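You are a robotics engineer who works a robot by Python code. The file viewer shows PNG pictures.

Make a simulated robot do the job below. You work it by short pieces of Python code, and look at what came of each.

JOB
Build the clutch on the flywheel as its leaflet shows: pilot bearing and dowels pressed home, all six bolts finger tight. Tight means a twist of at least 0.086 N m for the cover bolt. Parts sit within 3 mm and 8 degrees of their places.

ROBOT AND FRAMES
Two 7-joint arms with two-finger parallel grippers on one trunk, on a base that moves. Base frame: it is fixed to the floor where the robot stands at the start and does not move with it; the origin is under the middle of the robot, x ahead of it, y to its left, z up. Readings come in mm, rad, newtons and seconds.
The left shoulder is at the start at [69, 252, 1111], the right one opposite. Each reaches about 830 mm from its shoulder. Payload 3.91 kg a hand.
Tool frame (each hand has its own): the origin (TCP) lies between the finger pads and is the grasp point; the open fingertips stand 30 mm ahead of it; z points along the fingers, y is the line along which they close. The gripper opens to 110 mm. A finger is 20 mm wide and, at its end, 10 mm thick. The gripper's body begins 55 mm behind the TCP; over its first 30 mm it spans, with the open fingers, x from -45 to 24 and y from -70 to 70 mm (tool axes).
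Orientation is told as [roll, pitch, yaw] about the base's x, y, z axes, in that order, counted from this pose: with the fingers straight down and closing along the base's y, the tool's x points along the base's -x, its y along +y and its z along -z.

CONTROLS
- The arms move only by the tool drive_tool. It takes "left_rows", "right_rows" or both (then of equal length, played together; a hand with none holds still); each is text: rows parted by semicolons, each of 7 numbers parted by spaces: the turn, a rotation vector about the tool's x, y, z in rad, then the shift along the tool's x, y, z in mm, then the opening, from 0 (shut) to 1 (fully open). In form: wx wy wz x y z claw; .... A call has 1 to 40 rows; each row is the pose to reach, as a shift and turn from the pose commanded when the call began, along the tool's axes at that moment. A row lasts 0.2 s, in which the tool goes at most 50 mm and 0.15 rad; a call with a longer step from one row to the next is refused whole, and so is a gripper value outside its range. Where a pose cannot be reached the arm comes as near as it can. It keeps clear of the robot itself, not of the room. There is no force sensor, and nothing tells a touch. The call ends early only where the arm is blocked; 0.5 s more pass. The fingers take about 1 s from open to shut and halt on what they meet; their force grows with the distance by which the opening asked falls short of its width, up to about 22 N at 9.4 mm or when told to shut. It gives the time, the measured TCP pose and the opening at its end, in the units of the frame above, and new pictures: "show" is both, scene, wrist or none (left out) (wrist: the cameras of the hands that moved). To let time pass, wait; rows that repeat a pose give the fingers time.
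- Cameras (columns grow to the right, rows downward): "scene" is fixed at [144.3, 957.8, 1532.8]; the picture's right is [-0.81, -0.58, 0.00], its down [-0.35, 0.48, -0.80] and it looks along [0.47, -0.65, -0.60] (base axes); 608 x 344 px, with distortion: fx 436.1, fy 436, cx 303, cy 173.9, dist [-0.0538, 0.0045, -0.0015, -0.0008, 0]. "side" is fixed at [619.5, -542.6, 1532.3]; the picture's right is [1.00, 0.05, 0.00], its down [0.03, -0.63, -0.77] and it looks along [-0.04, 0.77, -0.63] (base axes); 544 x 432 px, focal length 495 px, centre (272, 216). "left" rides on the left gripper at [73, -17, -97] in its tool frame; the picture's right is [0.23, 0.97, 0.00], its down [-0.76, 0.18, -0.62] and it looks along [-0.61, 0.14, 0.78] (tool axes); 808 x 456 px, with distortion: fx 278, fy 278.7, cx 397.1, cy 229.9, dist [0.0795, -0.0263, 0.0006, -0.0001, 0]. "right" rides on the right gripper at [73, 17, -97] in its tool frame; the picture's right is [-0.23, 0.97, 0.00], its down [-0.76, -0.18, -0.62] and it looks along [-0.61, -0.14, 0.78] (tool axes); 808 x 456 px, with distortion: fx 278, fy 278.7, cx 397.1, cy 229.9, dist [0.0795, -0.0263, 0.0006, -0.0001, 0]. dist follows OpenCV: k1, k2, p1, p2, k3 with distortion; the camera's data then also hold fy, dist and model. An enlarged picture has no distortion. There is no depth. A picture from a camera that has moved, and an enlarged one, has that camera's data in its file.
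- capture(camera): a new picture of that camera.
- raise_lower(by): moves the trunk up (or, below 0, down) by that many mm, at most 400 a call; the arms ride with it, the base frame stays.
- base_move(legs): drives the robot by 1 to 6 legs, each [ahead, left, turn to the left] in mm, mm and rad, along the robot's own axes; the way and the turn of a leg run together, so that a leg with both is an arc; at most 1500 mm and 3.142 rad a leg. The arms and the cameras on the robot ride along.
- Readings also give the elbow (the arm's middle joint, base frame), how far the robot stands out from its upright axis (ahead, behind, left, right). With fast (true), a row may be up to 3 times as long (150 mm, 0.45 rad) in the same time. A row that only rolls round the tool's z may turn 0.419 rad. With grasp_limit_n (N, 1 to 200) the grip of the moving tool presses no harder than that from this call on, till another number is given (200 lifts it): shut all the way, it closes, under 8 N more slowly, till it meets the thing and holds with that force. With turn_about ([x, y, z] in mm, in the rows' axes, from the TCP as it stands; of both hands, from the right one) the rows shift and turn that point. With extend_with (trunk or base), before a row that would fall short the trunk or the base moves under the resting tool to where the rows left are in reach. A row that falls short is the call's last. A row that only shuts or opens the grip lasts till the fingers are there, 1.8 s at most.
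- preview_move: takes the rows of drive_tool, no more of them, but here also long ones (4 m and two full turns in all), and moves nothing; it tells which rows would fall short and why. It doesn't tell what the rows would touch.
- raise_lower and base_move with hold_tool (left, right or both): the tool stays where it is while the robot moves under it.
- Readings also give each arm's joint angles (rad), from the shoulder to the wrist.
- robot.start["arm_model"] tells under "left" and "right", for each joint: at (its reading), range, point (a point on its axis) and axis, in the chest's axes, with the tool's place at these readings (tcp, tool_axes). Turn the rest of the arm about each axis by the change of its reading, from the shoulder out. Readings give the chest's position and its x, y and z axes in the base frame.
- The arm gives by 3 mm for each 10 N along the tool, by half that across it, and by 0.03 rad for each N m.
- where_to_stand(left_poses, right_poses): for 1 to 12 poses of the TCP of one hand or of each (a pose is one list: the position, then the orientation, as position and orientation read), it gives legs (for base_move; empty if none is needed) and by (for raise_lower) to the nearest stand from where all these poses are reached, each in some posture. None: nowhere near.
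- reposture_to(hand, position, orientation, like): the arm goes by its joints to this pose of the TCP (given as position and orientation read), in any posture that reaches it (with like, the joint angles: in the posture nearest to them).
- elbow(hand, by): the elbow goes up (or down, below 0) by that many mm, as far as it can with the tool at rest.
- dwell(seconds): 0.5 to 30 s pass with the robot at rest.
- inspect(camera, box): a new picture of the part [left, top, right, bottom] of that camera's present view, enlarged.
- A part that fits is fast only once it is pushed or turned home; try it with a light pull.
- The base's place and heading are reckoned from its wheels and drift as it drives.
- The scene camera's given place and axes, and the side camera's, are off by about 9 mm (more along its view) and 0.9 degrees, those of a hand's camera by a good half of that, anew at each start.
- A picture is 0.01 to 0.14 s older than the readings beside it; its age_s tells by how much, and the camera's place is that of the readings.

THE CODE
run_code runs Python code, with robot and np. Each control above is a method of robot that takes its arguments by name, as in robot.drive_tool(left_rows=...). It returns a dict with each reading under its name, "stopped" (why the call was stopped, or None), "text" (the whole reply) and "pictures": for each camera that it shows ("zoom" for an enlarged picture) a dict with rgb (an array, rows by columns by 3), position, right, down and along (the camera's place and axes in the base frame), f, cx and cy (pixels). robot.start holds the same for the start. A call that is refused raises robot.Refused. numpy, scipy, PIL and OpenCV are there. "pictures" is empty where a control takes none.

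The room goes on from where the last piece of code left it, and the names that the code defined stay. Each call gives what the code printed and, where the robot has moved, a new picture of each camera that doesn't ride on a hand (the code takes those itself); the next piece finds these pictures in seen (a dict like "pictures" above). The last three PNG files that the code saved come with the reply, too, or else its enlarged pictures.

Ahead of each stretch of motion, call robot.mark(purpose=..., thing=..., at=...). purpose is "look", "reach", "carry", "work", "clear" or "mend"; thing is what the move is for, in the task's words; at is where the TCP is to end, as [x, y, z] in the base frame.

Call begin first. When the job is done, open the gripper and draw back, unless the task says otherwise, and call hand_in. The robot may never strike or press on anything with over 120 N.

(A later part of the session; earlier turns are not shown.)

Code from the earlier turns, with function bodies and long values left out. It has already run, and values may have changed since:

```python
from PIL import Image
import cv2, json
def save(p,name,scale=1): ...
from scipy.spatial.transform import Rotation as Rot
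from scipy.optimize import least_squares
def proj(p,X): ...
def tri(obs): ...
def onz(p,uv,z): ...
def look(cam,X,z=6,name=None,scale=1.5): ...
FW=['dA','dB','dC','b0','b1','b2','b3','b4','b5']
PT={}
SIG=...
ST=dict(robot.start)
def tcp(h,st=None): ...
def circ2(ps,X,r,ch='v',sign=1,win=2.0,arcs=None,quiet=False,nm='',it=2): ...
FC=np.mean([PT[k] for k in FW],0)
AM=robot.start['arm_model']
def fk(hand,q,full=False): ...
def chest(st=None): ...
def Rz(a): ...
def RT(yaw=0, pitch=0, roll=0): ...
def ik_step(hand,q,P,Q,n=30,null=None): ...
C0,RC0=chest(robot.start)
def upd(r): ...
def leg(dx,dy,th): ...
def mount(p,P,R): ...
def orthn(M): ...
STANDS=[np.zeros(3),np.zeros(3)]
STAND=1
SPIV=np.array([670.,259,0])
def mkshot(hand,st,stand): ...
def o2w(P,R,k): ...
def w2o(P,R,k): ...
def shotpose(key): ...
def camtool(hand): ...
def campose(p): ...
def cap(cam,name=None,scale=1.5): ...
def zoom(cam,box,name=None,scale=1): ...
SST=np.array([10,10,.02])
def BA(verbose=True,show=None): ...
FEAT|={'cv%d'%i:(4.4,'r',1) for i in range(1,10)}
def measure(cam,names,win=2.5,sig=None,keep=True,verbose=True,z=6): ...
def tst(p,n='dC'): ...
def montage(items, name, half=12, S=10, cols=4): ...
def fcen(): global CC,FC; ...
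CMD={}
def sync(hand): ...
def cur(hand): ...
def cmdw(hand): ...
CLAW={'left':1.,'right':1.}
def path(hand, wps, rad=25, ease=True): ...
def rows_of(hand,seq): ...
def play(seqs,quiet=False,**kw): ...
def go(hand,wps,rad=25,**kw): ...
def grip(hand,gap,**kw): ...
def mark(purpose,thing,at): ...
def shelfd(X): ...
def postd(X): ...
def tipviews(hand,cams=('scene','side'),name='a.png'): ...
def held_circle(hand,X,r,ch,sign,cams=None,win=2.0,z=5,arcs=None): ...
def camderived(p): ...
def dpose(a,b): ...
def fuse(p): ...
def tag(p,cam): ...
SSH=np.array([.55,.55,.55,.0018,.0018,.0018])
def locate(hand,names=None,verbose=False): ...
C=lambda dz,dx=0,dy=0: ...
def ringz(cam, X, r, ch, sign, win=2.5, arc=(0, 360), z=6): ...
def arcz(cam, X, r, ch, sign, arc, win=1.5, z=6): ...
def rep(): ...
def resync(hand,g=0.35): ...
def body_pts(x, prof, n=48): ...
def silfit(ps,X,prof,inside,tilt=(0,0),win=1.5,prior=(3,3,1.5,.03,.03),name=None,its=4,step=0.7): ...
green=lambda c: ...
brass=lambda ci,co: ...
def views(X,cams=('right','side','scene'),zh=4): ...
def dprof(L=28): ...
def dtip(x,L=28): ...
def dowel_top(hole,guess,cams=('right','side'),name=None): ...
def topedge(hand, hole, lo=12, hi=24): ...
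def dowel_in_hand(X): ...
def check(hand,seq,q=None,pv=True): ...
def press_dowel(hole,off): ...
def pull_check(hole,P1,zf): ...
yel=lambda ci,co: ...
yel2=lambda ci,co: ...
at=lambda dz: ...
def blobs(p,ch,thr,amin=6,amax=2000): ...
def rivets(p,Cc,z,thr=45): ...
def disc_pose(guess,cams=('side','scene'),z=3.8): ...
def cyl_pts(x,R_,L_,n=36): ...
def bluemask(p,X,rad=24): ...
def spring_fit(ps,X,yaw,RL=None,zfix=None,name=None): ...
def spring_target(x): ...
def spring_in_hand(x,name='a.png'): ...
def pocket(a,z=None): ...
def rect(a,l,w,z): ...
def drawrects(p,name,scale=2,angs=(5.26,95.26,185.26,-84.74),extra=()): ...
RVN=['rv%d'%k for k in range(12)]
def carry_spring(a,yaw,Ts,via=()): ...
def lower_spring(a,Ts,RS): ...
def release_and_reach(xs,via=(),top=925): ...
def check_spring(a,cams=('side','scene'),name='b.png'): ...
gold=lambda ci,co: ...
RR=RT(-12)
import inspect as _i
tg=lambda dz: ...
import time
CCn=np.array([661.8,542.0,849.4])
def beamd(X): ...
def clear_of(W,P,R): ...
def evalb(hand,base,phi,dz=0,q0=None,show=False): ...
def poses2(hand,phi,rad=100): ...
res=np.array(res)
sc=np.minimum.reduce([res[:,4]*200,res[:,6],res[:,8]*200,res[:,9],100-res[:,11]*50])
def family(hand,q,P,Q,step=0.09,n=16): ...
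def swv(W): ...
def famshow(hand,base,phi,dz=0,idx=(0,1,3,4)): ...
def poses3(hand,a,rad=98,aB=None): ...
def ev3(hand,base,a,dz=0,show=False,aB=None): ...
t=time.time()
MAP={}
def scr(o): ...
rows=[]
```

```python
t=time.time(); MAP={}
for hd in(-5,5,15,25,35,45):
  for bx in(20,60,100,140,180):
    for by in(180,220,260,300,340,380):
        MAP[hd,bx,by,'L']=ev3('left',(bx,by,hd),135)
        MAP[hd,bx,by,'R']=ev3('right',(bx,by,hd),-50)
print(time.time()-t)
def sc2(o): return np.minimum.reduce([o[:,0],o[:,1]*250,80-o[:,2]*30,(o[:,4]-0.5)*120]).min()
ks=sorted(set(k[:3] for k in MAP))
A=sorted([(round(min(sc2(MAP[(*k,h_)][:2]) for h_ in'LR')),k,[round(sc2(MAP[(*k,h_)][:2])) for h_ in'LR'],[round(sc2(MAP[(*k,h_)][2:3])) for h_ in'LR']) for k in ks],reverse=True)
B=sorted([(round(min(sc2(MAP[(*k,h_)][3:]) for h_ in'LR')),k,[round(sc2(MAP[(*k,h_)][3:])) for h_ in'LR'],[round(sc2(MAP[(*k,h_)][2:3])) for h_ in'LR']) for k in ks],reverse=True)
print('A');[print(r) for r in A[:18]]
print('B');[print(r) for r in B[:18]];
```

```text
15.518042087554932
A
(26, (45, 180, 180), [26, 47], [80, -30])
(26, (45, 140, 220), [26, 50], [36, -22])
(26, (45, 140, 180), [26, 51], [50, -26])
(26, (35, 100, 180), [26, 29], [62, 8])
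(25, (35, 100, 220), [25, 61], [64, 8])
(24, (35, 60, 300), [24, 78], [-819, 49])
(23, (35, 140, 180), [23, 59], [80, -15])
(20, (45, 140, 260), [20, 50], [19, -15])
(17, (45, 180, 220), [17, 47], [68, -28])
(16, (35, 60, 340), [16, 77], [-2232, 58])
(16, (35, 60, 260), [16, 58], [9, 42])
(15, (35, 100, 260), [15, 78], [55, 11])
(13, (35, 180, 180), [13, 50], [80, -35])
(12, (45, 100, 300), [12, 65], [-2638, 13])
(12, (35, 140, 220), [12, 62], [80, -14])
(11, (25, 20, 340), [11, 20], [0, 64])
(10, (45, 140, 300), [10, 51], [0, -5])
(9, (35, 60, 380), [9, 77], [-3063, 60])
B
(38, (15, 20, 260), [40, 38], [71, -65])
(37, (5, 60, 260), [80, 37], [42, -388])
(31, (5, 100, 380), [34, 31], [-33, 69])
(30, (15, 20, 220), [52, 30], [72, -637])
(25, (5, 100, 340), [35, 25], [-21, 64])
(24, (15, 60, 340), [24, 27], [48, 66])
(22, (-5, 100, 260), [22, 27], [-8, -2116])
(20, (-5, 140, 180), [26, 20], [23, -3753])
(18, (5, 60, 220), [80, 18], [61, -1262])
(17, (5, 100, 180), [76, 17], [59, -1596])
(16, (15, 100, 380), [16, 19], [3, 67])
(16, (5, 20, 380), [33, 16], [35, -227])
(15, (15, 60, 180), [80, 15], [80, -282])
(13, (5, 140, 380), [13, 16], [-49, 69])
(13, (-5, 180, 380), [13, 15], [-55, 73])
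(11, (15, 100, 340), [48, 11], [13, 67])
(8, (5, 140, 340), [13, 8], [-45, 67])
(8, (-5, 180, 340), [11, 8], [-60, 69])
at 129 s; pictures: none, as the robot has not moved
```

```python
ps_=cap('scene'); pd_=cap('side')
bl=onz(ps_,np.array([[390/2,436/2]]),830); br=onz(ps_,np.array([[581/2,276/2]]),830)
tl,e=tri([(ps_,np.array([258/2,217/2])),(pd_,np.array([903/2,167/2]))]); print('leaflet',bl,br,tl,e)
t=time.time()
for nm,sl,hds,xs,ys in(('A',slice(0,2),(30,34,38),(40,60,80,100),(240,270,300,330)),('B',slice(3,5),(8,12,16),(40,60,80,100),(290,320,350,380))):
    rows=[]
    for hd in hds:
        for bx in xs:
            for by in ys:
                l=ev3('left',(bx,by,hd),134)[sl]; r=ev3('right',(bx,by,hd),-46)[sl]
                sh=np.array([bx,by,0])+Rz(hd)@[69,-252,0]
                rows.append((round(min(sc2(l),sc2(r))),(bx,by,hd),'L c%.0f m%.2f q4 %.2f'%(l[:,0].min(),l[:,1].min(),l[:,4].min()),'R c%.0f m%.2f q4 %.2f'%(r[:,0].min(),r[:,1].min(),r[:,4].min()),'b2 %.0f'%np.linalg.norm((PT['b2']-sh)[:2])))
    print(nm); [print(r) for r in sorted(rows,reverse=True)[:14]]
```

```text
leaflet [808.23 484.32 830.  ] [839.33  68.76 830.  ] [ 950.86  493.76 1084.12] [0.04 0.04]
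A
(24, (100, 240, 38), 'L c24 m0.36 q4 0.86', 'R c83 m0.31 q4 1.16', 'b2 518')
(24, (80, 270, 38), 'L c24 m0.23 q4 0.72', 'R c96 m0.31 q4 1.19', 'b2 522')
(24, (80, 240, 34), 'L c24 m0.41 q4 0.85', 'R c115 m0.32 q4 0.91', 'b2 552')
(23, (60, 270, 34), 'L c24 m0.28 q4 0.69', 'R c129 m0.32 q4 0.94', 'b2 557')
(21, (60, 300, 34), 'L c21 m0.25 q4 0.74', 'R c123 m0.32 q4 1.08', 'b2 545')
(21, (40, 300, 30), 'L c21 m0.30 q4 0.72', 'R c164 m0.33 q4 0.79', 'b2 580')
(20, (80, 300, 38), 'L c20 m0.20 q4 0.76', 'R c94 m0.31 q4 1.30', 'b2 511')
(18, (100, 270, 38), 'L c18 m0.33 q4 0.91', 'R c80 m0.31 q4 1.28', 'b2 504')
(18, (80, 270, 34), 'L c18 m0.38 q4 0.90', 'R c108 m0.32 q4 1.06', 'b2 539')
(18, (80, 240, 38), 'L c24 m0.25 q4 0.65', 'R c100 m0.32 q4 1.05', 'b2 535')
(17, (100, 240, 34), 'L c17 m0.44 q4 1.02', 'R c95 m0.32 q4 1.03', 'b2 534')
(17, (80, 240, 30), 'L c17 m0.44 q4 1.01', 'R c135 m0.33 q4 0.72', 'b2 569')
(17, (60, 270, 30), 'L c17 m0.43 q4 0.88', 'R c148 m0.33 q4 0.77', 'b2 574')
(15, (60, 240, 34), 'L c24 m0.30 q4 0.63', 'R c139 m0.33 q4 0.76', 'b2 570')
B
(44, (60, 380, 8), 'L c89 m0.18 q4 0.97', 'R c45 m0.29 q4 1.08', 'b2 632')
(36, (80, 380, 8), 'L c65 m0.22 q4 1.10', 'R c36 m0.30 q4 1.21', 'b2 612')
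(34, (60, 350, 12), 'L c109 m0.16 q4 0.95', 'R c34 m0.29 q4 1.17', 'b2 623')
(32, (40, 290, 8), 'L c112 m0.39 q4 1.14', 'R c47 m0.29 q4 0.77', 'b2 682')
(31, (80, 350, 8), 'L c64 m0.31 q4 1.20', 'R c31 m0.29 q4 1.19', 'b2 622')
(28, (100, 380, 8), 'L c45 m0.25 q4 1.21', 'R c28 m0.30 q4 1.33', 'b2 593')
(26, (80, 380, 12), 'L c87 m0.10 q4 0.97', 'R c31 m0.29 q4 1.32', 'b2 594')
(25, (80, 350, 12), 'L c84 m0.20 q4 1.09', 'R c25 m0.29 q4 1.29', 'b2 604')
(24, (60, 320, 16), 'L c132 m0.13 q4 0.92', 'R c24 m0.29 q4 1.25', 'b2 615')
(23, (100, 380, 12), 'L c64 m0.15 q4 1.10', 'R c23 m0.30 q4 1.43', 'b2 575')
(23, (100, 350, 8), 'L c45 m0.35 q4 1.31', 'R c23 m0.30 q4 1.31', 'b2 604')
(21, (80, 350, 16), 'L c107 m0.09 q4 0.96', 'R c21 m0.29 q4 1.39', 'b2 586')
(21, (80, 320, 12), 'L c84 m0.30 q4 1.18', 'R c21 m0.29 q4 1.26', 'b2 615')
(18, (100, 320, 8), 'L c47 m0.40 q4 1.39', 'R c18 m0.29 q4 1.27', 'b2 615')
at 129 s; pictures: none, as the robot has not moved
```

```python
X=np.r_[CCn[:2],888]
ps_=look('scene',X-[0,0,15],3.2); pd_=look('side',X-[0,0,15],4.5)
save(ps_,'a.png',2); save(pd_,'b.png',2)
Xp,r,cs=circ2([ps_,pd_],X,60,'v',1,3,nm='plate ID')
print(FEAT)
```

```text
plate ID [662.86 543.24 887.19] r [59.8  59.31] e [0.05 0.05] mad [0.09 0.2 ]
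{'dA': (8.7, 'y', -1), 'dB': (8.7, 'y', -1), 'dC': (8.7, 'y', -1), 'b0': (4.0, 'v', 1), 'b1': (4.0, 'v', 1), 'b2': (4.0, 'v', 1), 'b3': (4.0, 'v', 1), 'b4': (4.0, 'v', 1), 'b5': (4.0, 'v', 1), 'pil': (11.8, 'r', -1), 'rel': (24.2, 'g', -1), 'cv1': (4.4, 'r', 1), 'cv2': (4.4, 'r', 1), 'cv3': (4.4, 'r', 1), 'cv4': (4.4, 'r', 1), 'cv5': (4.4, 'r', 1), 'cv6': (4.4, 'r', 1), 'cv7': (4.4, 'r', 1), 'cv8': (4.4, 'r', 1), 'cv9': (4.4, 'r', 1), 'ret': (51, 'y', -1), 'pil2': (11.8, 'r', -1), 'pil3': (11.8, 'r', -1), 'rv0': (2.5, 'y', -1), 'rv1': (2.5, 'y', -1), 'rv2': (2.5, 'y', -1), 'rv3': (2.5, 'y', -1), 'rv4': (2.5, 'y', -1), 'rv5': (2.5, 'y', -1), 'rv6': (2.5, 'y', -1), 'rv7': (2.5, 'y', -1), 'rv8': (2.5, 'y', -1), 'rv9': (2.5, 'y', -1), 'rv10': (2.5, 'y', -1), 'rv11': (2.5, 'y', -1)}
at 129 s; pictures: a.png, b.png
```

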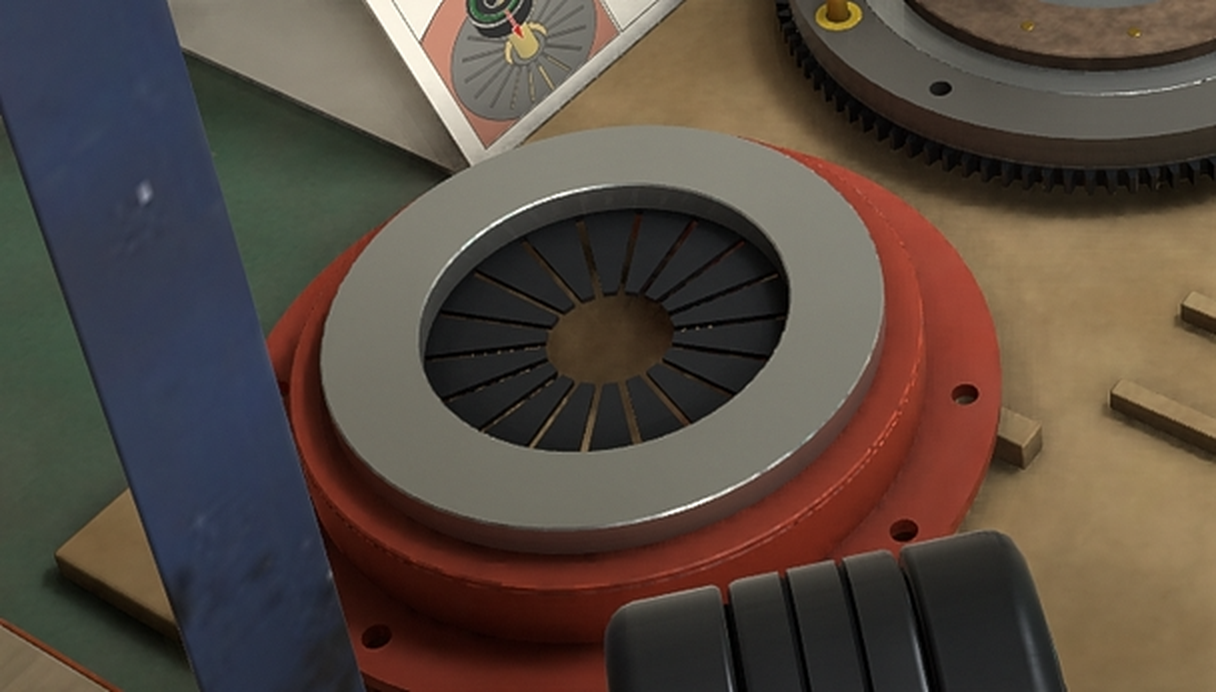

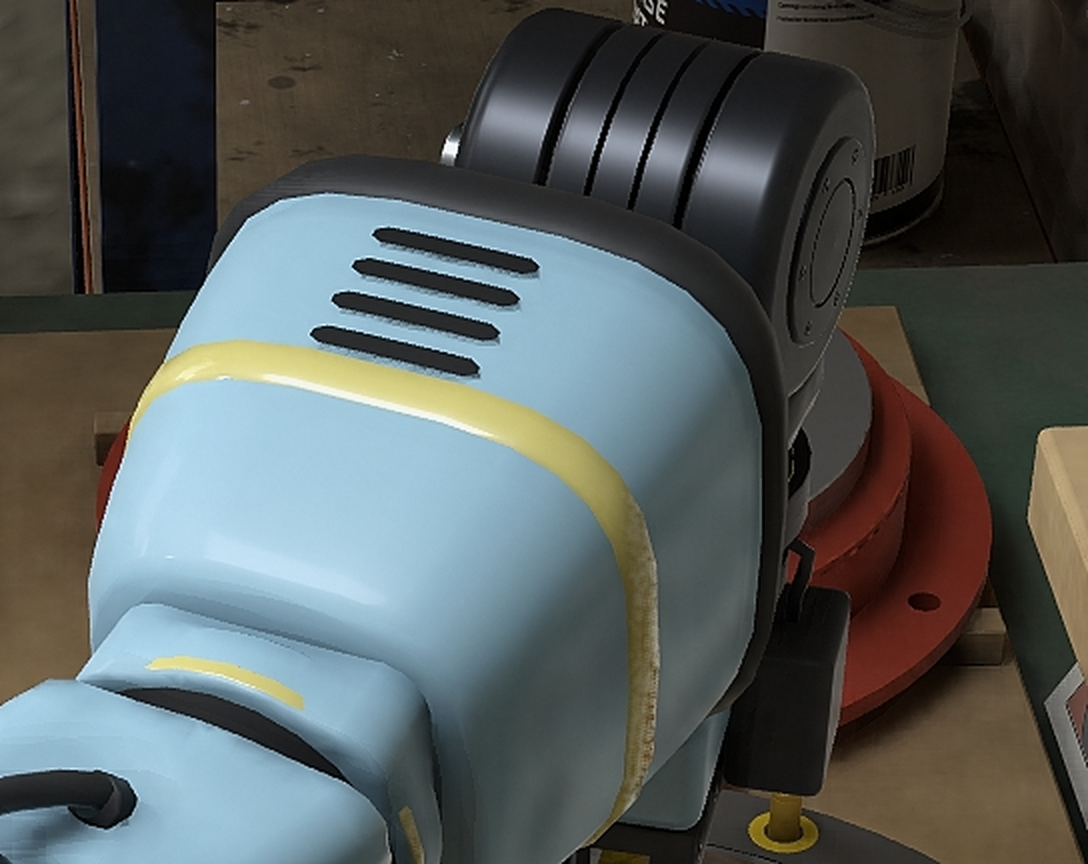

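```python
src=_i.getsource(path).replace("ease=True):","ease=True,wmax=0.135):").replace("np.linalg.norm(w)/0.135","np.linalg.norm(w)/wmax")
exec(src)
P,_=cmdw('right')
seq=[(P+[0,0,1.5],RR,1.0)]
CL=CLAW['right']; CLAW['right']=1.0; C_=CMD['right']; CMD['right']=w2o(seq[0][0],RR,STANDS[STAND])
s2=path('right',[(P+[0,0,20],RR,110,20),(np.r_[P[:2],984],RT(-120),110,20)],rad=5,wmax=0.3)
CLAW['right']=CL; CMD['right']=C_
print(len(s2)); check('right',seq+s2)
mark('clear','retainer',s2[-1][0])
grip('right',110)
play({'right':s2},fast=True)
cap('scene');cap('side')
X=C(21.5); ps_=look('scene',X,6,'b.png'); pd_=look('side',X,6,'c.png')
print(circ2([ps_,pd_],X,51.3,'v',0,1.5,nm='ret')[0]-FC)
```

```text
9
rows 10 clear of shelf 68 post 370 joint margin 0.31 err 0 q [ 2.15  0.86 -1.51  1.68 -1.5   1.69  0.13] elbow [ 528.  -10. 1136.] every row is in reach
right t 129.7 at [672.03 259.52 908.2 ] err [ 0.16 -0.55 -0.25] mrad [-3.9  0.8  3.8] gap 110.0 q [ 1.86  0.85 -1.32  1.69 -1.7   1.68 -1.77] elb [ 522.   -8. 1073.]
right t 132.0 at [672.82 260.43 984.3 ] err [0.96 0.35 0.3 ] mrad [ 1.9  1.2 -4.3] gap 110.0 q [ 1.97  0.83 -1.25  1.67 -1.61  1.82  0.13] elb [ 528.   -2. 1099.]
ret [672.48 259.99 886.45] r [51.87 51.38] e [0.24 0.24] mad [0.07 0.14]
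[ 0.31  0.28 21.47]
at 132 s; pictures: scene, side, b.png, c.png
```

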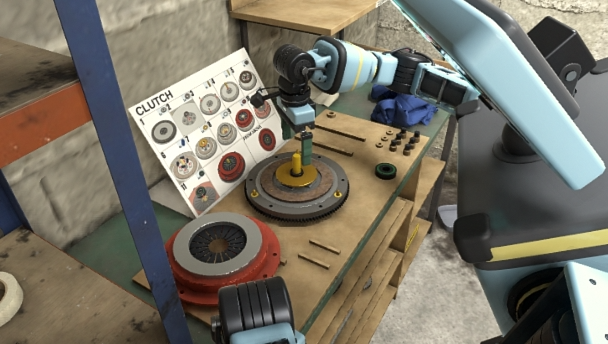

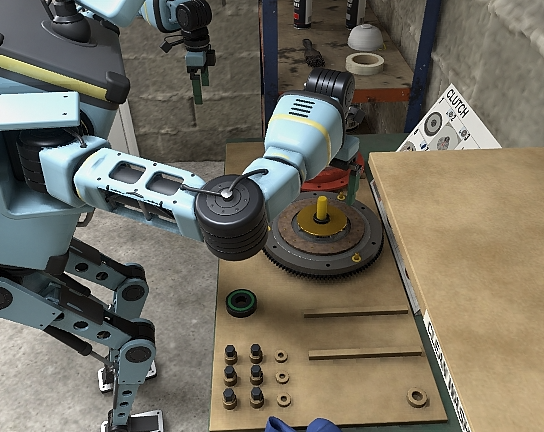

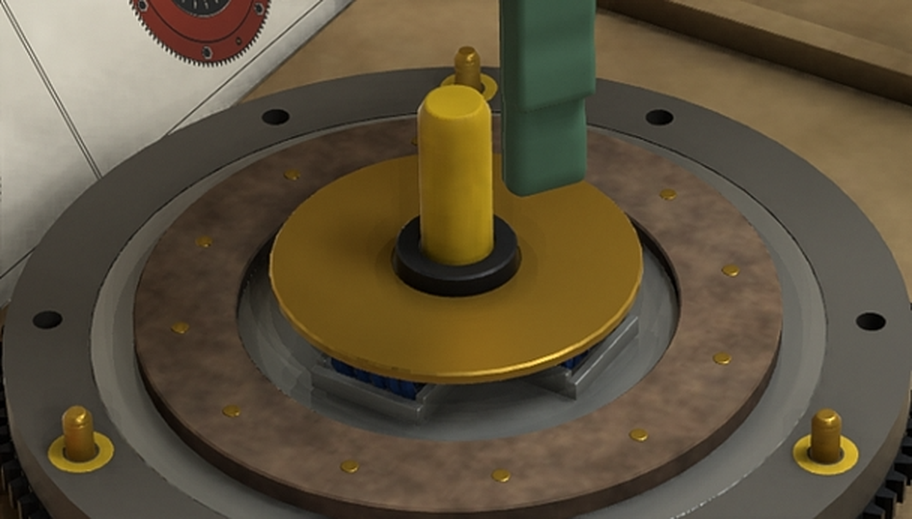

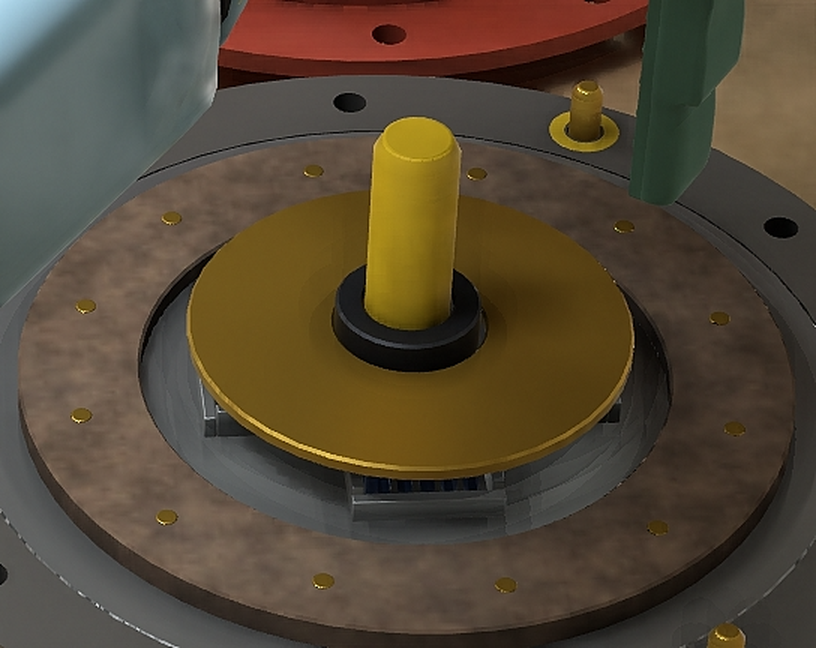

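```python
def bpose(): 
    x,y,t=ST['robot x, y, heading']; return np.array([x,y,0.]),Rz(np.degrees(t)),t
def bmove(x,y,hd,newstand=True):
    global STAND
    p0,R0,t0=bpose(); d=R0.T@(np.array([x,y,0.])-p0); L=leg(d[0],d[1],hd-np.degrees(t0))
    before={h_:tcp(h_) for h_ in('left','right')}
    r=upd(robot.base_move(legs=[L])); p1,R1,t1=bpose(); D=R1@R0.T
    for h_ in('left','right'):
        CMD[h_]=(D@(CMD[h_][0]-p0)+p1,D@CMD[h_][1]); P,R=tcp(h_)
        print(h_,'at',P,'err',P-CMD[h_][0],'mrad',(Rot.from_matrix(R@CMD[h_][1].T).as_rotvec()*1e3).round(1),'was',D@(before[h_][0]-p0)+p1-CMD[h_][0],'gap',ST[h_+'_finger_gap'],'q',np.array(ST[h_+'_joint angles']))
    if newstand: STANDS.append(STANDS[STAND].copy()); STAND=len(STANDS)-1
    print('leg',np.round(L,3),'base',ST['robot x, y, heading'],'t',ST['time'],'chest',ST['chest position'],r['stopped'])
    return r
print(SST,SSH,SPIV,SIG)
PHI=134
uL=np.array([np.cos(np.radians(PHI)),np.sin(np.radians(PHI)),0])
mark('reach','pressure plate',np.r_[663,543,935]-uL*97)
r=bmove(70,290,34)
print(r['text'][:1500])
```

```text
[10.   10.    0.02] [0.55 0.55 0.55 0.   0.   0.  ] [670. 259.   0.] {'scene': [6, 6, 12, 0.011, 0.011, 0.011], 'side': [6, 6, 12, 0.011, 0.011, 0.011], 'left': [3, 3, 5, 0.006, 0.006, 0.006], 'right': [3, 3, 5, 0.006, 0.006, 0.006]}
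left at [236.5 762.1 958.9] err [-5.69  5.41 -0.1 ] mrad [-2.9 -0.7  9. ] was [0.62 2.52 0.1 ] gap 110.0 q [ 2.26  1.19 -1.66  2.23  1.68 -1.59  0.69]
right at [674.2 355.1 982.2] err [-1.23  5.13 -1.8 ] mrad [-1.4  2.5  9.7] was [0.85 0.57 0.3 ] gap 110.0 q [ 1.97  0.83 -1.25  1.67 -1.61  1.82  0.12]
leg [-25.18 -49.39   0.25] base [71.4, 289.3, 0.586] t 133.4 chest [113.6, 318.0, 1123.1] None
time: 133.4
left_position: [236.5, 762.1, 958.9]
left_orientation: [-0.004, 0.0, 0.241]
left_finger_gap: 110.0
left_joint angles: [2.26, 1.189, -1.66, 2.227, 1.679, -1.593, 0.688]
left_elbow: [-52.6, 866.5, 1137.2]
right_position: [674.2, 355.1, 982.2]
right_orientation: [-0.002, -0.002, -1.85]
right_finger_gap: 110.0
right_joint angles: [1.972, 0.831, -1.248, 1.672, -1.613, 1.824, 0.124]
right_elbow: [597.3, 66.6, 1097.9]
trunk travel left (down, up): [-377.0, 137.0]
robot x, y, heading: [71.4, 289.3, 0.586]
stands out: [631.0, 299.0, 617.0, 554.0]
chest position: [113.6, 318.0, 1123.1]
chest axes: [[0.7283, 0.4875, -0.4816], [-0.5565, 0.8309, -0.0005], [0.3999, 0.2684, 0.8764]]
at 133 s; pictures: scene, side
```

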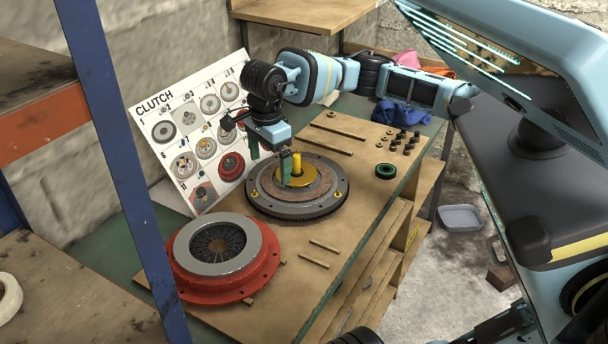

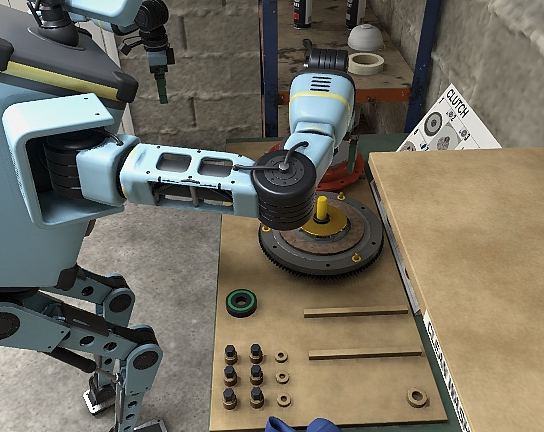

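```python
def fixcmd(pred,w=1.0):
    # rigid 2-D correction of both commanded poses so that the predicted readings match the new ones
    def res(x):
        out=[]
        for h_ in('left','right'):
            P,R=tcp(h_); D=Rz(np.degrees(x[2])); Q=D@(pred[h_][0]-SPIV)+SPIV+[x[0],x[1],0]
            out+=list((Q-P)[:2]/1.0)+[Rot.from_matrix(D@pred[h_][1]@R.T).as_rotvec()[2]/0.004]
        return out
    x=least_squares(res,[0,0,0]).x; D=Rz(np.degrees(x[2]))
    for h_ in('left','right'): CMD[h_]=(D@(CMD[h_][0]-SPIV)+SPIV+[x[0],x[1],0],D@CMD[h_][1])
    print('cmd fix',x*[1,1,1000])
fixcmd({'left':(CMD['left'][0]+[0.62,2.52,0.1],CMD['left'][1]),'right':(CMD['right'][0]+[0.85,0.57,0.3],Rz(-0.2)@CMD['right'][1])})
for h_ in('left','right'): print(h_,dpose(tcp(h_),CMD[h_]))
def bmove(x,y,hd,newstand=True,L=None):
    global STAND
    p0,R0,t0=bpose(); d=R0.T@(np.array([x,y,0.])-p0); L=L or leg(d[0],d[1],hd-np.degrees(t0))
    before={h_:tcp(h_) for h_ in('left','right')}
    r=upd(robot.base_move(legs=[L])); p1,R1,t1=bpose(); D=R1@R0.T
    for h_ in('left','right'): CMD[h_]=(D@(CMD[h_][0]-p0)+p1,D@CMD[h_][1])
    fixcmd({h_:(D@(before[h_][0]-p0)+p1,D@before[h_][1]) for h_ in before})
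    for h_ in('left','right'): print(h_,'at',tcp(h_)[0],'err',dpose(tcp(h_),CMD[h_]),'gap',ST[h_+'_finger_gap'],'q',np.array(ST[h_+'_joint angles']))
    if newstand: STANDS.append(STANDS[STAND].copy()); STAND=len(STANDS)-1
    print('leg',np.round(L,3),'base',ST['robot x, y, heading'],'t',ST['time'],'chest',ST['chest position'],r['stopped'])
    return r
cap('right','a.png'); cap('scene'); cap('side'); cap('left','c.png')
m=measure('right',FW+RVN+['cv1','cv2','cv4','cv5'],keep=False)
```

```text
cmd fix [-1.65  5.55  8.63]
left [ 0.24  3.57 -0.1  -2.91 -0.72  0.37]
right [ 1.2  -0.46 -1.8  -1.37  2.47  1.09]
  right dA d [ 0.31 -1.71] r 8.74 mad 0.01 good 1.00 
  right dB d [1.18 1.26] r 8.43 mad 0.17 good 0.62 REJ
  right dC d [ 0.5  -1.36] r 8.76 mad 0.01 good 0.86 
  right b0 d [ 0.53 -1.46] r 4.12 mad 0.02 good 1.00 
  right b1 d [ 0.39 -1.7 ] r 4.16 mad 0.02 good 1.00 
  right b2 d [ 0.16 -1.74] r 4.18 mad 0.02 good 1.00 
  right b3 d [-0.04 -1.13] r 1.74 mad 0.13 good 0.46 REJ
  right b4 d [-0.84 -1.42] r 4.61 mad 0.21 good 0.47 REJ
  right b5 d [-0.56 -0.66] r 4.06 mad 0.26 good 0.49 REJ
  right rv1 d [ 0.18 -1.62] r 2.37 mad 0.01 good 1.00 
  right rv2 d [ 0.23 -1.65] r 2.27 mad 0.02 good 1.00 
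  right rv3 d [ 0.3  -1.64] r 2.26 mad 0.02 good 1.00 
  right rv4 d [ 0.34 -1.54] r 2.27 mad 0.02 good 1.00 
  right rv5 d [ 0.35 -1.48] r 2.27 mad 0.01 good 1.00 
  right rv6 d [ 0.28 -1.49] r 2.31 mad 0.02 good 1.00 
  right rv7 d [ 0.69 -2.62] r 2.51 mad 0.20 good 0.56 REJ
  right rv8 d [ 2.56 -0.17] r 3.36 mad 0.12 good 0.62 REJ
  right rv9 d [-0.43  0.15] r 2.91 mad 0.15 good 0.68 REJ
  right rv10 d [ 0.08 -1.47] r 2.38 mad 0.02 good 1.00 
  right rv11 d [ 0.37 -1.11] r 3.15 mad 0.27 good 0.49 REJ
  right cv1 d [ 0.97 -1.95] r 4.20 mad 0.10 good 1.00 
  right cv5 d [ 0.68 -1.75] r 4.59 mad 0.02 good 0.96
at 133 s; pictures: a.png, c.png
```

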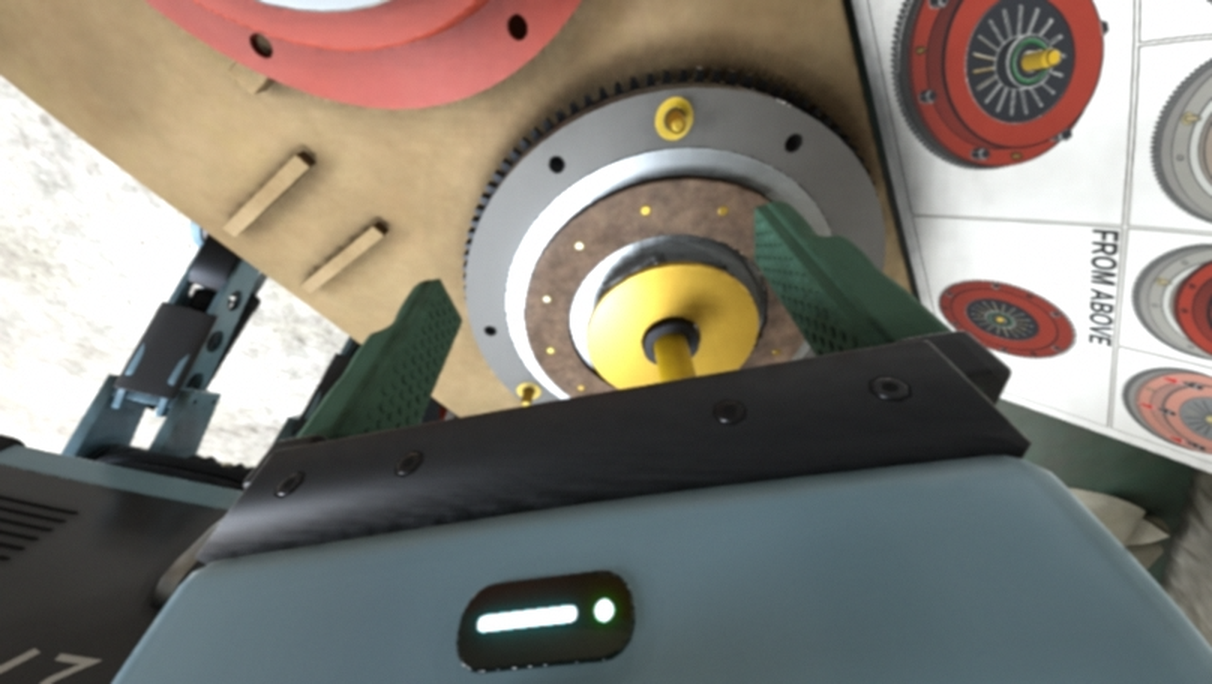

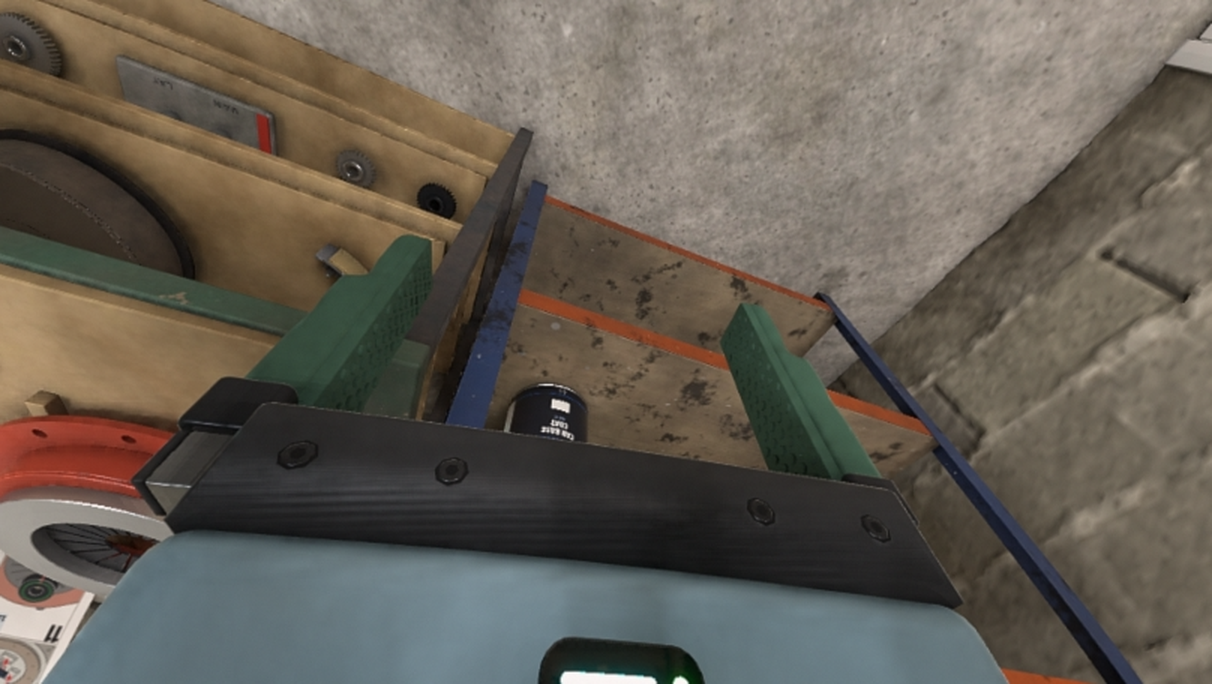

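```python
m=measure('right',['dA','dC','b0','b1','b2','cv5','cv1'],keep=True,verbose=False)
m=measure('scene',['cv3','cv4','cv5'],keep=True)
BA(show=['cv1','cv2','cv3','cv4','cv5','b0','dA'])
print(FC)
```

```text
scene cv3 d [0.71 2.3 ] r 4.48 mad 0.04 good 1.00 
  scene cv4 d [0.12 0.14] r 4.50 mad 0.03 good 1.00 
  scene cv5 d [-0.03  0.07] r 4.50 mad 0.05 good 1.00 
scene [ 7.03 -6.18  5.2 ] [-0.3  -0.76  0.06] rms 0.11
side [-1.94 -3.57 -6.79] [ 0.59 -0.26  0.71] rms 0.20
left [ 2.65 -3.89 -7.8 ] [-0.31  0.    0.32] 
right [-0.49  5.41 -4.84] [-0.31  0.04  0.35] 
stands [array([ 0.67, -0.6 ,  5.46]), array([0.38, 1.25, 6.82])]
('left', 0.0) [ 0.04  0.09 -0.54 -0.7  -0.66 -0.48] rms 0.22
('right', 0.0) [-0.01 -0.03 -0.22  0.29  0.03  0.03] rms 0.16
('right', 8.8) [-0.16  0.2  -0.06  0.5  -0.61 -0.8 ] rms 0.04
('right', 12.7) [ 0.21  0.49 -0.36  0.48  0.18 -0.65] rms 0.04
('right', 14.7) [ 0.12 -0.58 -0.44 -0.19 -0.17 -0.03] rms 0.02
('right', 17.4) [-0.48 -0.44  0.16 -0.23  0.51  0.16] rms 0.01
('right', 26.3) [ 0.31  0.33  1.01  0.08 -0.2   0.13] rms 0.01
('right', 133.4) [ 0.    0.    0.38 -0.09 -0.51  0.06] rms 0.09
b0 [567.07 308.18 864.93] sd [0.59 0.57 0.26] err [0.11 0.2  0.07 0.01 0.09 0.01 0.02]
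cv1 [673.77 428.04 848.89] sd [0.74 0.72 0.3 ] err [0.14 0.1  0.24 0.12 0.31]
cv2 [729.9  448.87 848.89] sd [0.79 0.79 0.3 ] err [0.08 0.06 0.02]
cv4 [547.52 532.55 848.89] sd [0.83 0.72 0.3 ] err [0.61 0.17]
cv5 [568.4  476.46 848.91] sd [0.76 0.68 0.3 ] err [0.05 0.02 0.06 0.03]
dA [720.64 364.9  864.91] sd [0.7  0.73 0.27] err [0.1  0.04 0.08 0.08 0.05]
[672.17 259.7  864.98]
at 133 s; pictures: 1045_zoom.png, 1046_zoom.png, 1047_zoom.png
```

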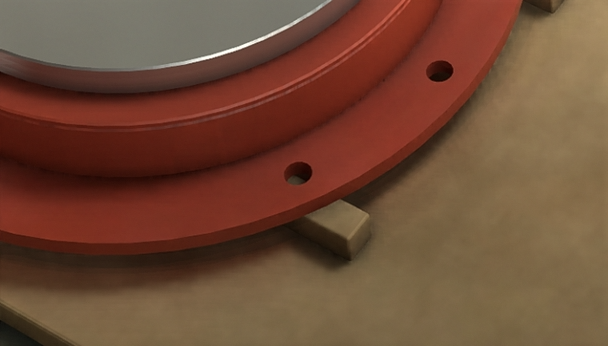

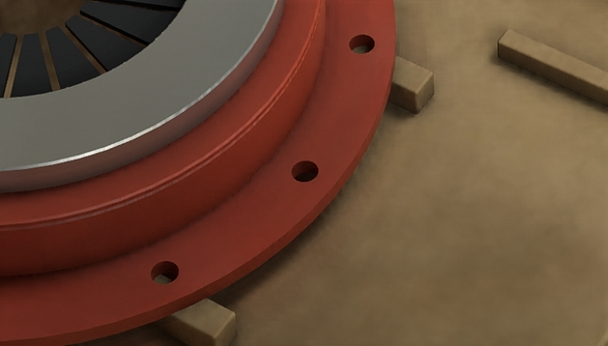

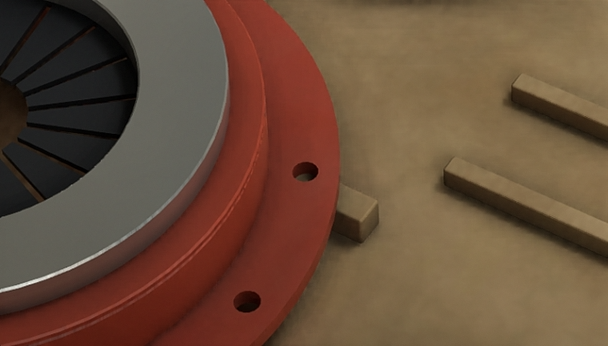

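```python
print(fcen())
PC=np.array([662.7,543.0,887.4])
def U(a): return np.array([np.cos(np.radians(a)),np.sin(np.radians(a)),0])
def hp(hand,Cx,phi,rad):
    a=phi if hand=='left' else phi-180
    return np.array(Cx,float)+U(a)*rad,RT(a-180)
def resamp(seq,n,hand):
    # same path, n rows
    K=[(*cmdw(hand),CLAW[hand])]+list(seq); m=len(seq); out=[]
    for t in np.arange(1,n+1)*m/n:
        i=min(int(t),m-1); s=t-i; a,b=K[i],K[i+1]
        out.append((a[0]+(b[0]-a[0])*s,a[1]@Rot.from_rotvec(Rot.from_matrix(a[1].T@b[1]).as_rotvec()*s).as_matrix(),a[2]+(b[2]-a[2])*s))
    return out
def check2(seqs,pv=True):
    c,Rc=o2w(*chest(),STANDS[STAND]); out={}
    for hand,seq in seqs.items():
        q=np.array(ST[hand+'_joint angles']); lim=np.array(AM[hand]['range']); ms=mp=mm=1e9; me=0
        for P,R,_ in seq:
            q,e,pts=ik_step(hand,q,Rc.T@(P-c),Rc.T@R,5); W=pts@Rc.T+c; a,b,_=clear_of(W,P,R)
            ms=min(ms,a);mp=min(mp,b);mm=min(mm,np.minimum(q-lim[:,0],lim[:,1]-q).min());me=max(me,e)
        print(hand,'rows',len(seq),'shelf %.0f post %.0f margin %.2f err %.0f'%(ms,mp,mm,me),'q',q,'elbow',W[3].round(0)); out[hand]=q
    if pv: print(robot.preview_move(**{h_+'_rows':rows_of(h_,s) for h_,s in seqs.items()})['text'])
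    return out
PL,RL=hp('left',np.r_[PC[:2],931],PHI,96); PR,RRr=hp('right',np.r_[PC[:2],931],PHI,96)
sL=path('left',[(np.array([470,640,965.]),RT(-30),90,45),(PL,RL,80,35)],rad=60)
sR=path('right',[(PR,RRr,80,30)],wmax=0.25)
n=max(len(sL),len(sR)); SQ={'left':resamp(sL,n,'left'),'right':resamp(sR,n,'right')}
check2(SQ)
c,Rc=o2w(*chest(),STANDS[STAND]); q=np.array(ST['left_joint angles'])
for P,R,_ in SQ['left']:
    q,e,pts=ik_step('left',q,Rc.T@(P-c),Rc.T@R,5); W=pts@Rc.T+c; a,b,L=clear_of(W,P,R); d=[min(postd(X),beamd(X))-r for X,r in L]
    print(P.round(0),round(b),int(np.argmin(d)),np.round(d[:10]))
```

```text
[672.21 259.7  864.91]
left rows 11 shelf 525 post 12 margin 0.31 err 0 q [ 2.11 -0.09 -1.64  0.78  1.65 -1.55 -0.52] elbow [ 292.  668. 1125.]
right rows 11 shelf 58 post 180 margin 0.24 err 0 q [ 2.06  0.45 -1.51  1.07 -1.61  1.61  2.02] elbow [ 594.  196. 1111.]
every row is in reach
[253. 747. 959.] 209 11 [212. 253. 268. 291. 316. 343. 372. 419. 458. 491.]
[292. 728. 960.] 173 0 [173. 212. 226. 248. 272. 298. 326. 373. 410. 445.]
[331. 709. 961.] 135 0 [135. 172. 185. 206. 229. 254. 281. 327. 364. 399.]
[370. 689. 962.] 90 13 [ 99. 133. 145. 165. 188. 212. 238. 283. 319. 355.]
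[409. 670. 963.] 45 13 [ 68.  97. 106. 126. 148. 172. 198. 241. 277. 312.]
[447. 652. 963.] 17 13 [ 47.  66.  71.  89. 111. 136. 161. 203. 238. 274.]
[483. 639. 960.] 12 16 [ 38.  45.  44.  59.  79. 103. 129. 172. 206. 242.]
[516. 630. 953.] 19 16 [ 39.  34.  24.  35.  53.  76. 101. 145. 180. 216.]
[548. 623. 944.] 14 2 [ 46.  35.  14.  19.  33.  54.  78. 121. 157. 192.]
[580. 616. 935.] 16 3 [ 55.  45.  18.  16.  24.  40.  61. 101. 136. 172.]
[596. 612. 931.] 21 3 [ 63.  51.  25.  21.  25.  38.  57.  95. 129. 165.]
at 133 s; pictures: scene, side
```

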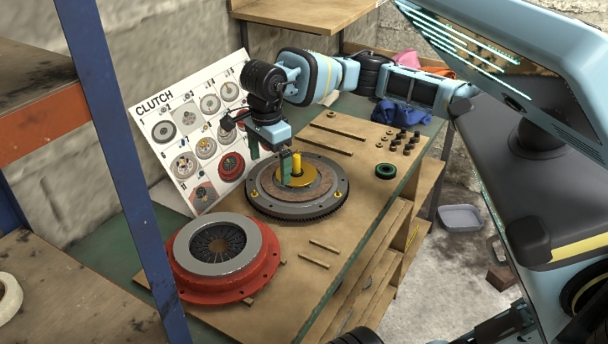

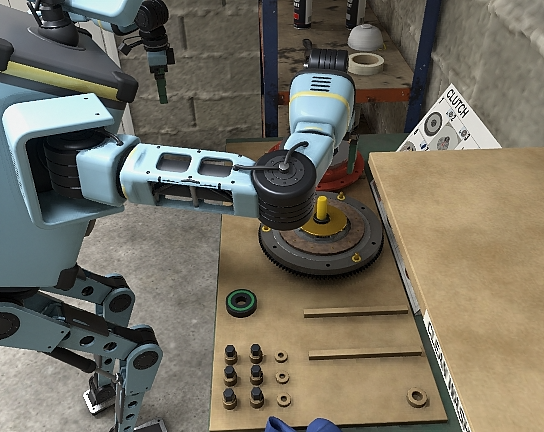

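```python
def drawlines(p,segs,name,scale=2):
    im=cv2.resize(p['rgb'],None,fx=scale,fy=scale,interpolation=cv2.INTER_CUBIC); c,R=campose(p)
    for a,b in segs:
        X=np.linspace(a,b,60); X=X[((X-c)@R)[:,2]>30]
        if len(X)==0: continue
        for u in proj(p,X)*scale-.5:
            if np.all(abs(u)<1e4): cv2.circle(im,(int(u[0]*16),int(u[1]*16)),14,(0,255,255),-1,cv2.LINE_AA,4)
    Image.fromarray(im).save(name)
segs=[([x,y,600],[x,y,1400]) for x in(520,560) for y in(724,764)]
drawlines(cap('scene'),segs,'a.png'); drawlines(cap('side'),segs,'b.png'); drawlines(cap('left'),segs,'c.png',1.5)
for ph in(134,140):
    print(ph,'A',ev3('left',(70,290,34),ph)[:2].round(2).tolist(),ev3('right',(70,290,34),ph-180)[:2].round(2).tolist())
    print(ph,'B',ev3('left',(80,360,10),ph)[3:].round(2).tolist(),ev3('right',(80,360,10),ph-180)[3:].round(2).tolist())
```

```text
134 A [[17.51, 0.33, 0.0, 609.78, 0.83], [32.41, 0.31, 0.0, 606.95, 0.86]] [[143.29, 0.39, 0.0, 577.91, 1.1], [114.47, 0.32, 0.0, 565.21, 1.18]]
134 B [[73.92, 0.27, 0.0, 570.99, 1.14], [84.69, 0.23, 0.0, 575.58, 1.11]] [[29.83, 0.29, 0.01, 554.16, 1.25], [44.77, 0.44, 0.0, 549.26, 1.28]]
140 A [[21.78, 0.35, 0.0, 601.98, 0.9], [36.65, 0.33, 0.0, 599.37, 0.93]] [[152.72, 0.39, 0.0, 588.0, 1.02], [123.39, 0.32, 0.0, 575.27, 1.11]]
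140 B [[76.79, 0.26, 0.0, 568.62, 1.16], [87.84, 0.22, 0.0, 573.42, 1.13]] [[33.06, 0.29, 0.01, 562.15, 1.2], [47.23, 0.44, 0.0, 557.13, 1.23]]
at 133 s; pictures: a.png, b.png, c.png
```

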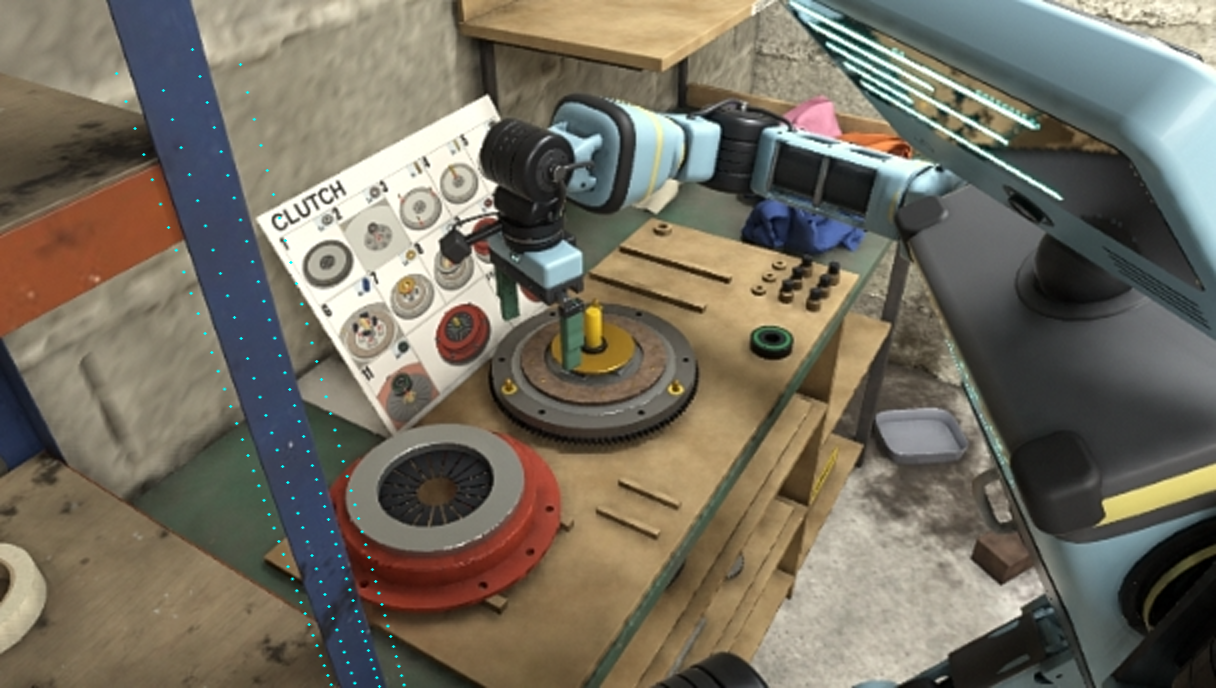

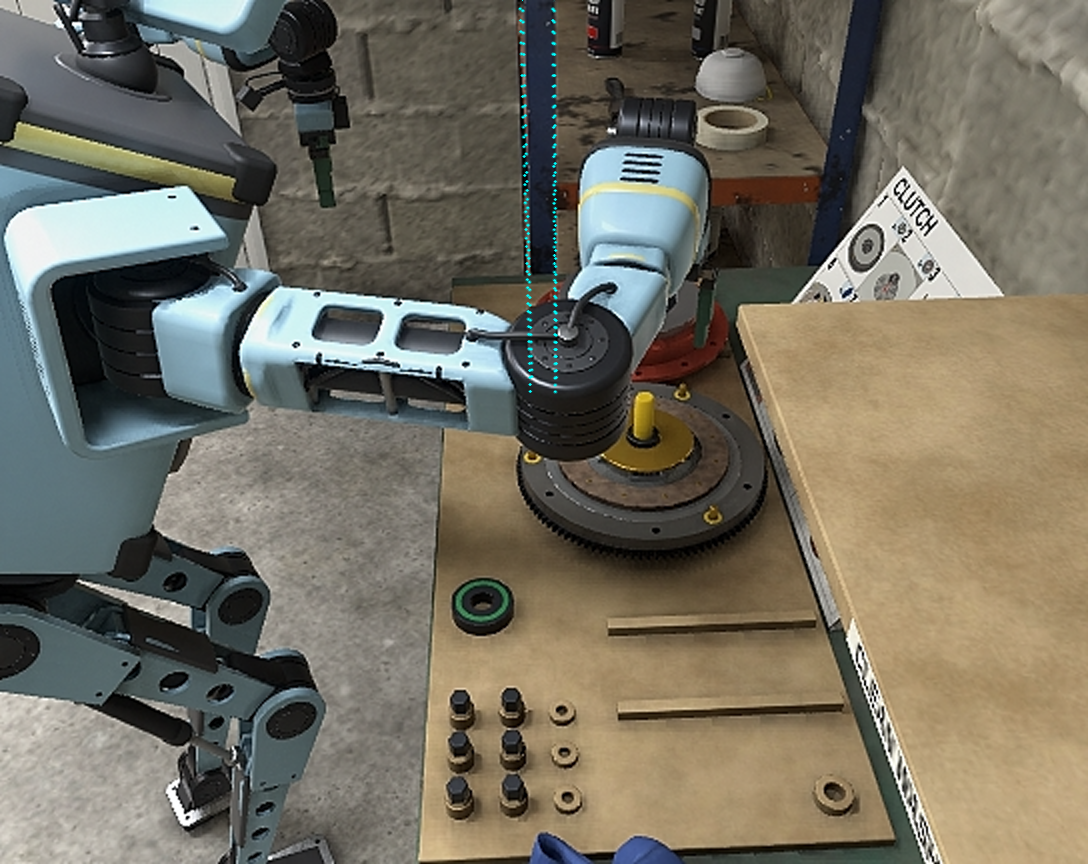

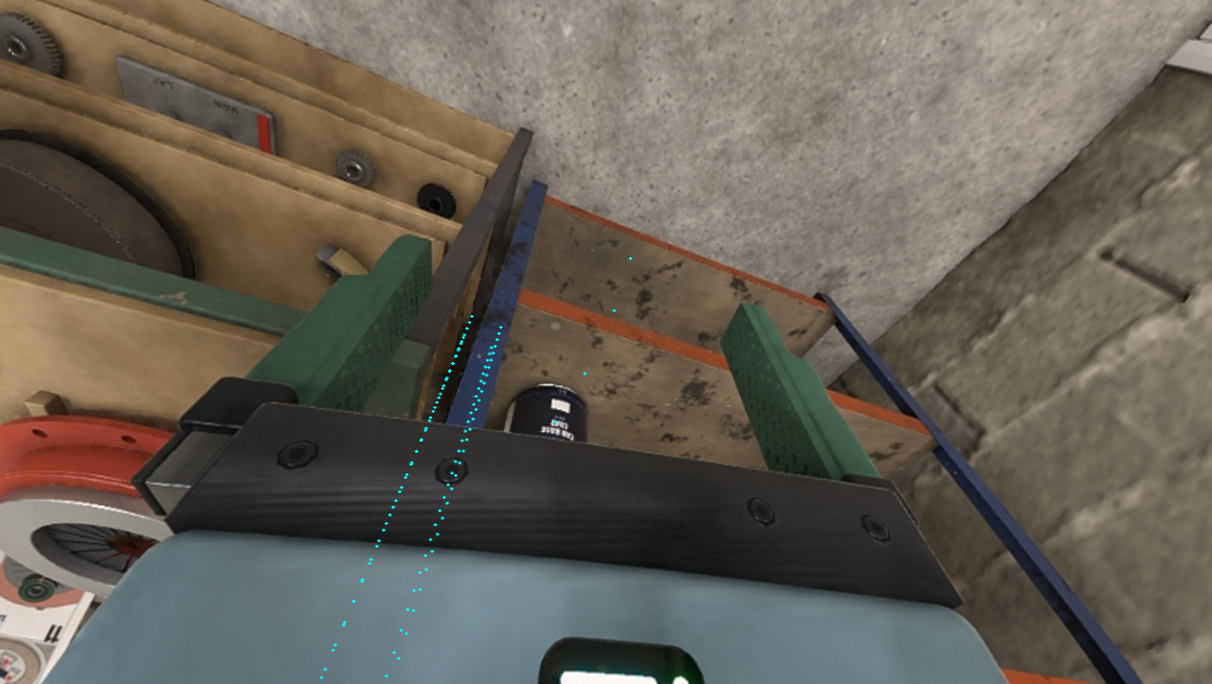

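```python
PHI=138
PL,RL=hp('left',np.r_[PC[:2],931],PHI,96); PR,RRr=hp('right',np.r_[PC[:2],931],PHI,96)
sL=path('left',[(np.array([450,610,960.]),RT(-28),90,45),(PL,RL,80,35)],rad=90)
sR=path('right',[(PR,RRr,80,30)],wmax=0.25)
n=max(len(sL),len(sR)); SQ={'left':resamp(sL,n,'left'),'right':resamp(sR,n,'right')}
check2(SQ)
mark('reach','pressure plate',PR)
play(SQ,fast=True)
cap('left','a.png'); cap('right','b.png'); cap('scene'); cap('side');
```

```text
left rows 11 shelf 522 post 22 margin 0.30 err 0 q [ 2.12 -0.08 -1.64  0.84  1.65 -1.55 -0.42] elbow [ 290.  673. 1126.]
right rows 11 shelf 58 post 174 margin 0.24 err 0 q [ 2.06  0.42 -1.51  1.02 -1.61  1.61  1.92] elbow [ 592.  205. 1111.]
every row is in reach
left t 136.2 at [592.6  608.33 933.5 ] err [1.25 1.09 2.5 ] mrad [-2.2  0.6 -0.1] gap 79.4 q [ 2.11 -0.08 -1.61  0.81  1.63 -1.57 -0.44] elb [ 292.  672. 1124.]
right t 136.2 at [733.79 478.39 930.7 ] err [-0.25 -0.37 -0.3 ] mrad [ 1.8  6.5 -2.7] gap 79.6 q [ 1.95  0.4  -1.26  1.01 -1.81  1.73  1.9 ] elb [ 589.  209. 1081.]
at 136 s; pictures: scene, side, a.png, b.png
```

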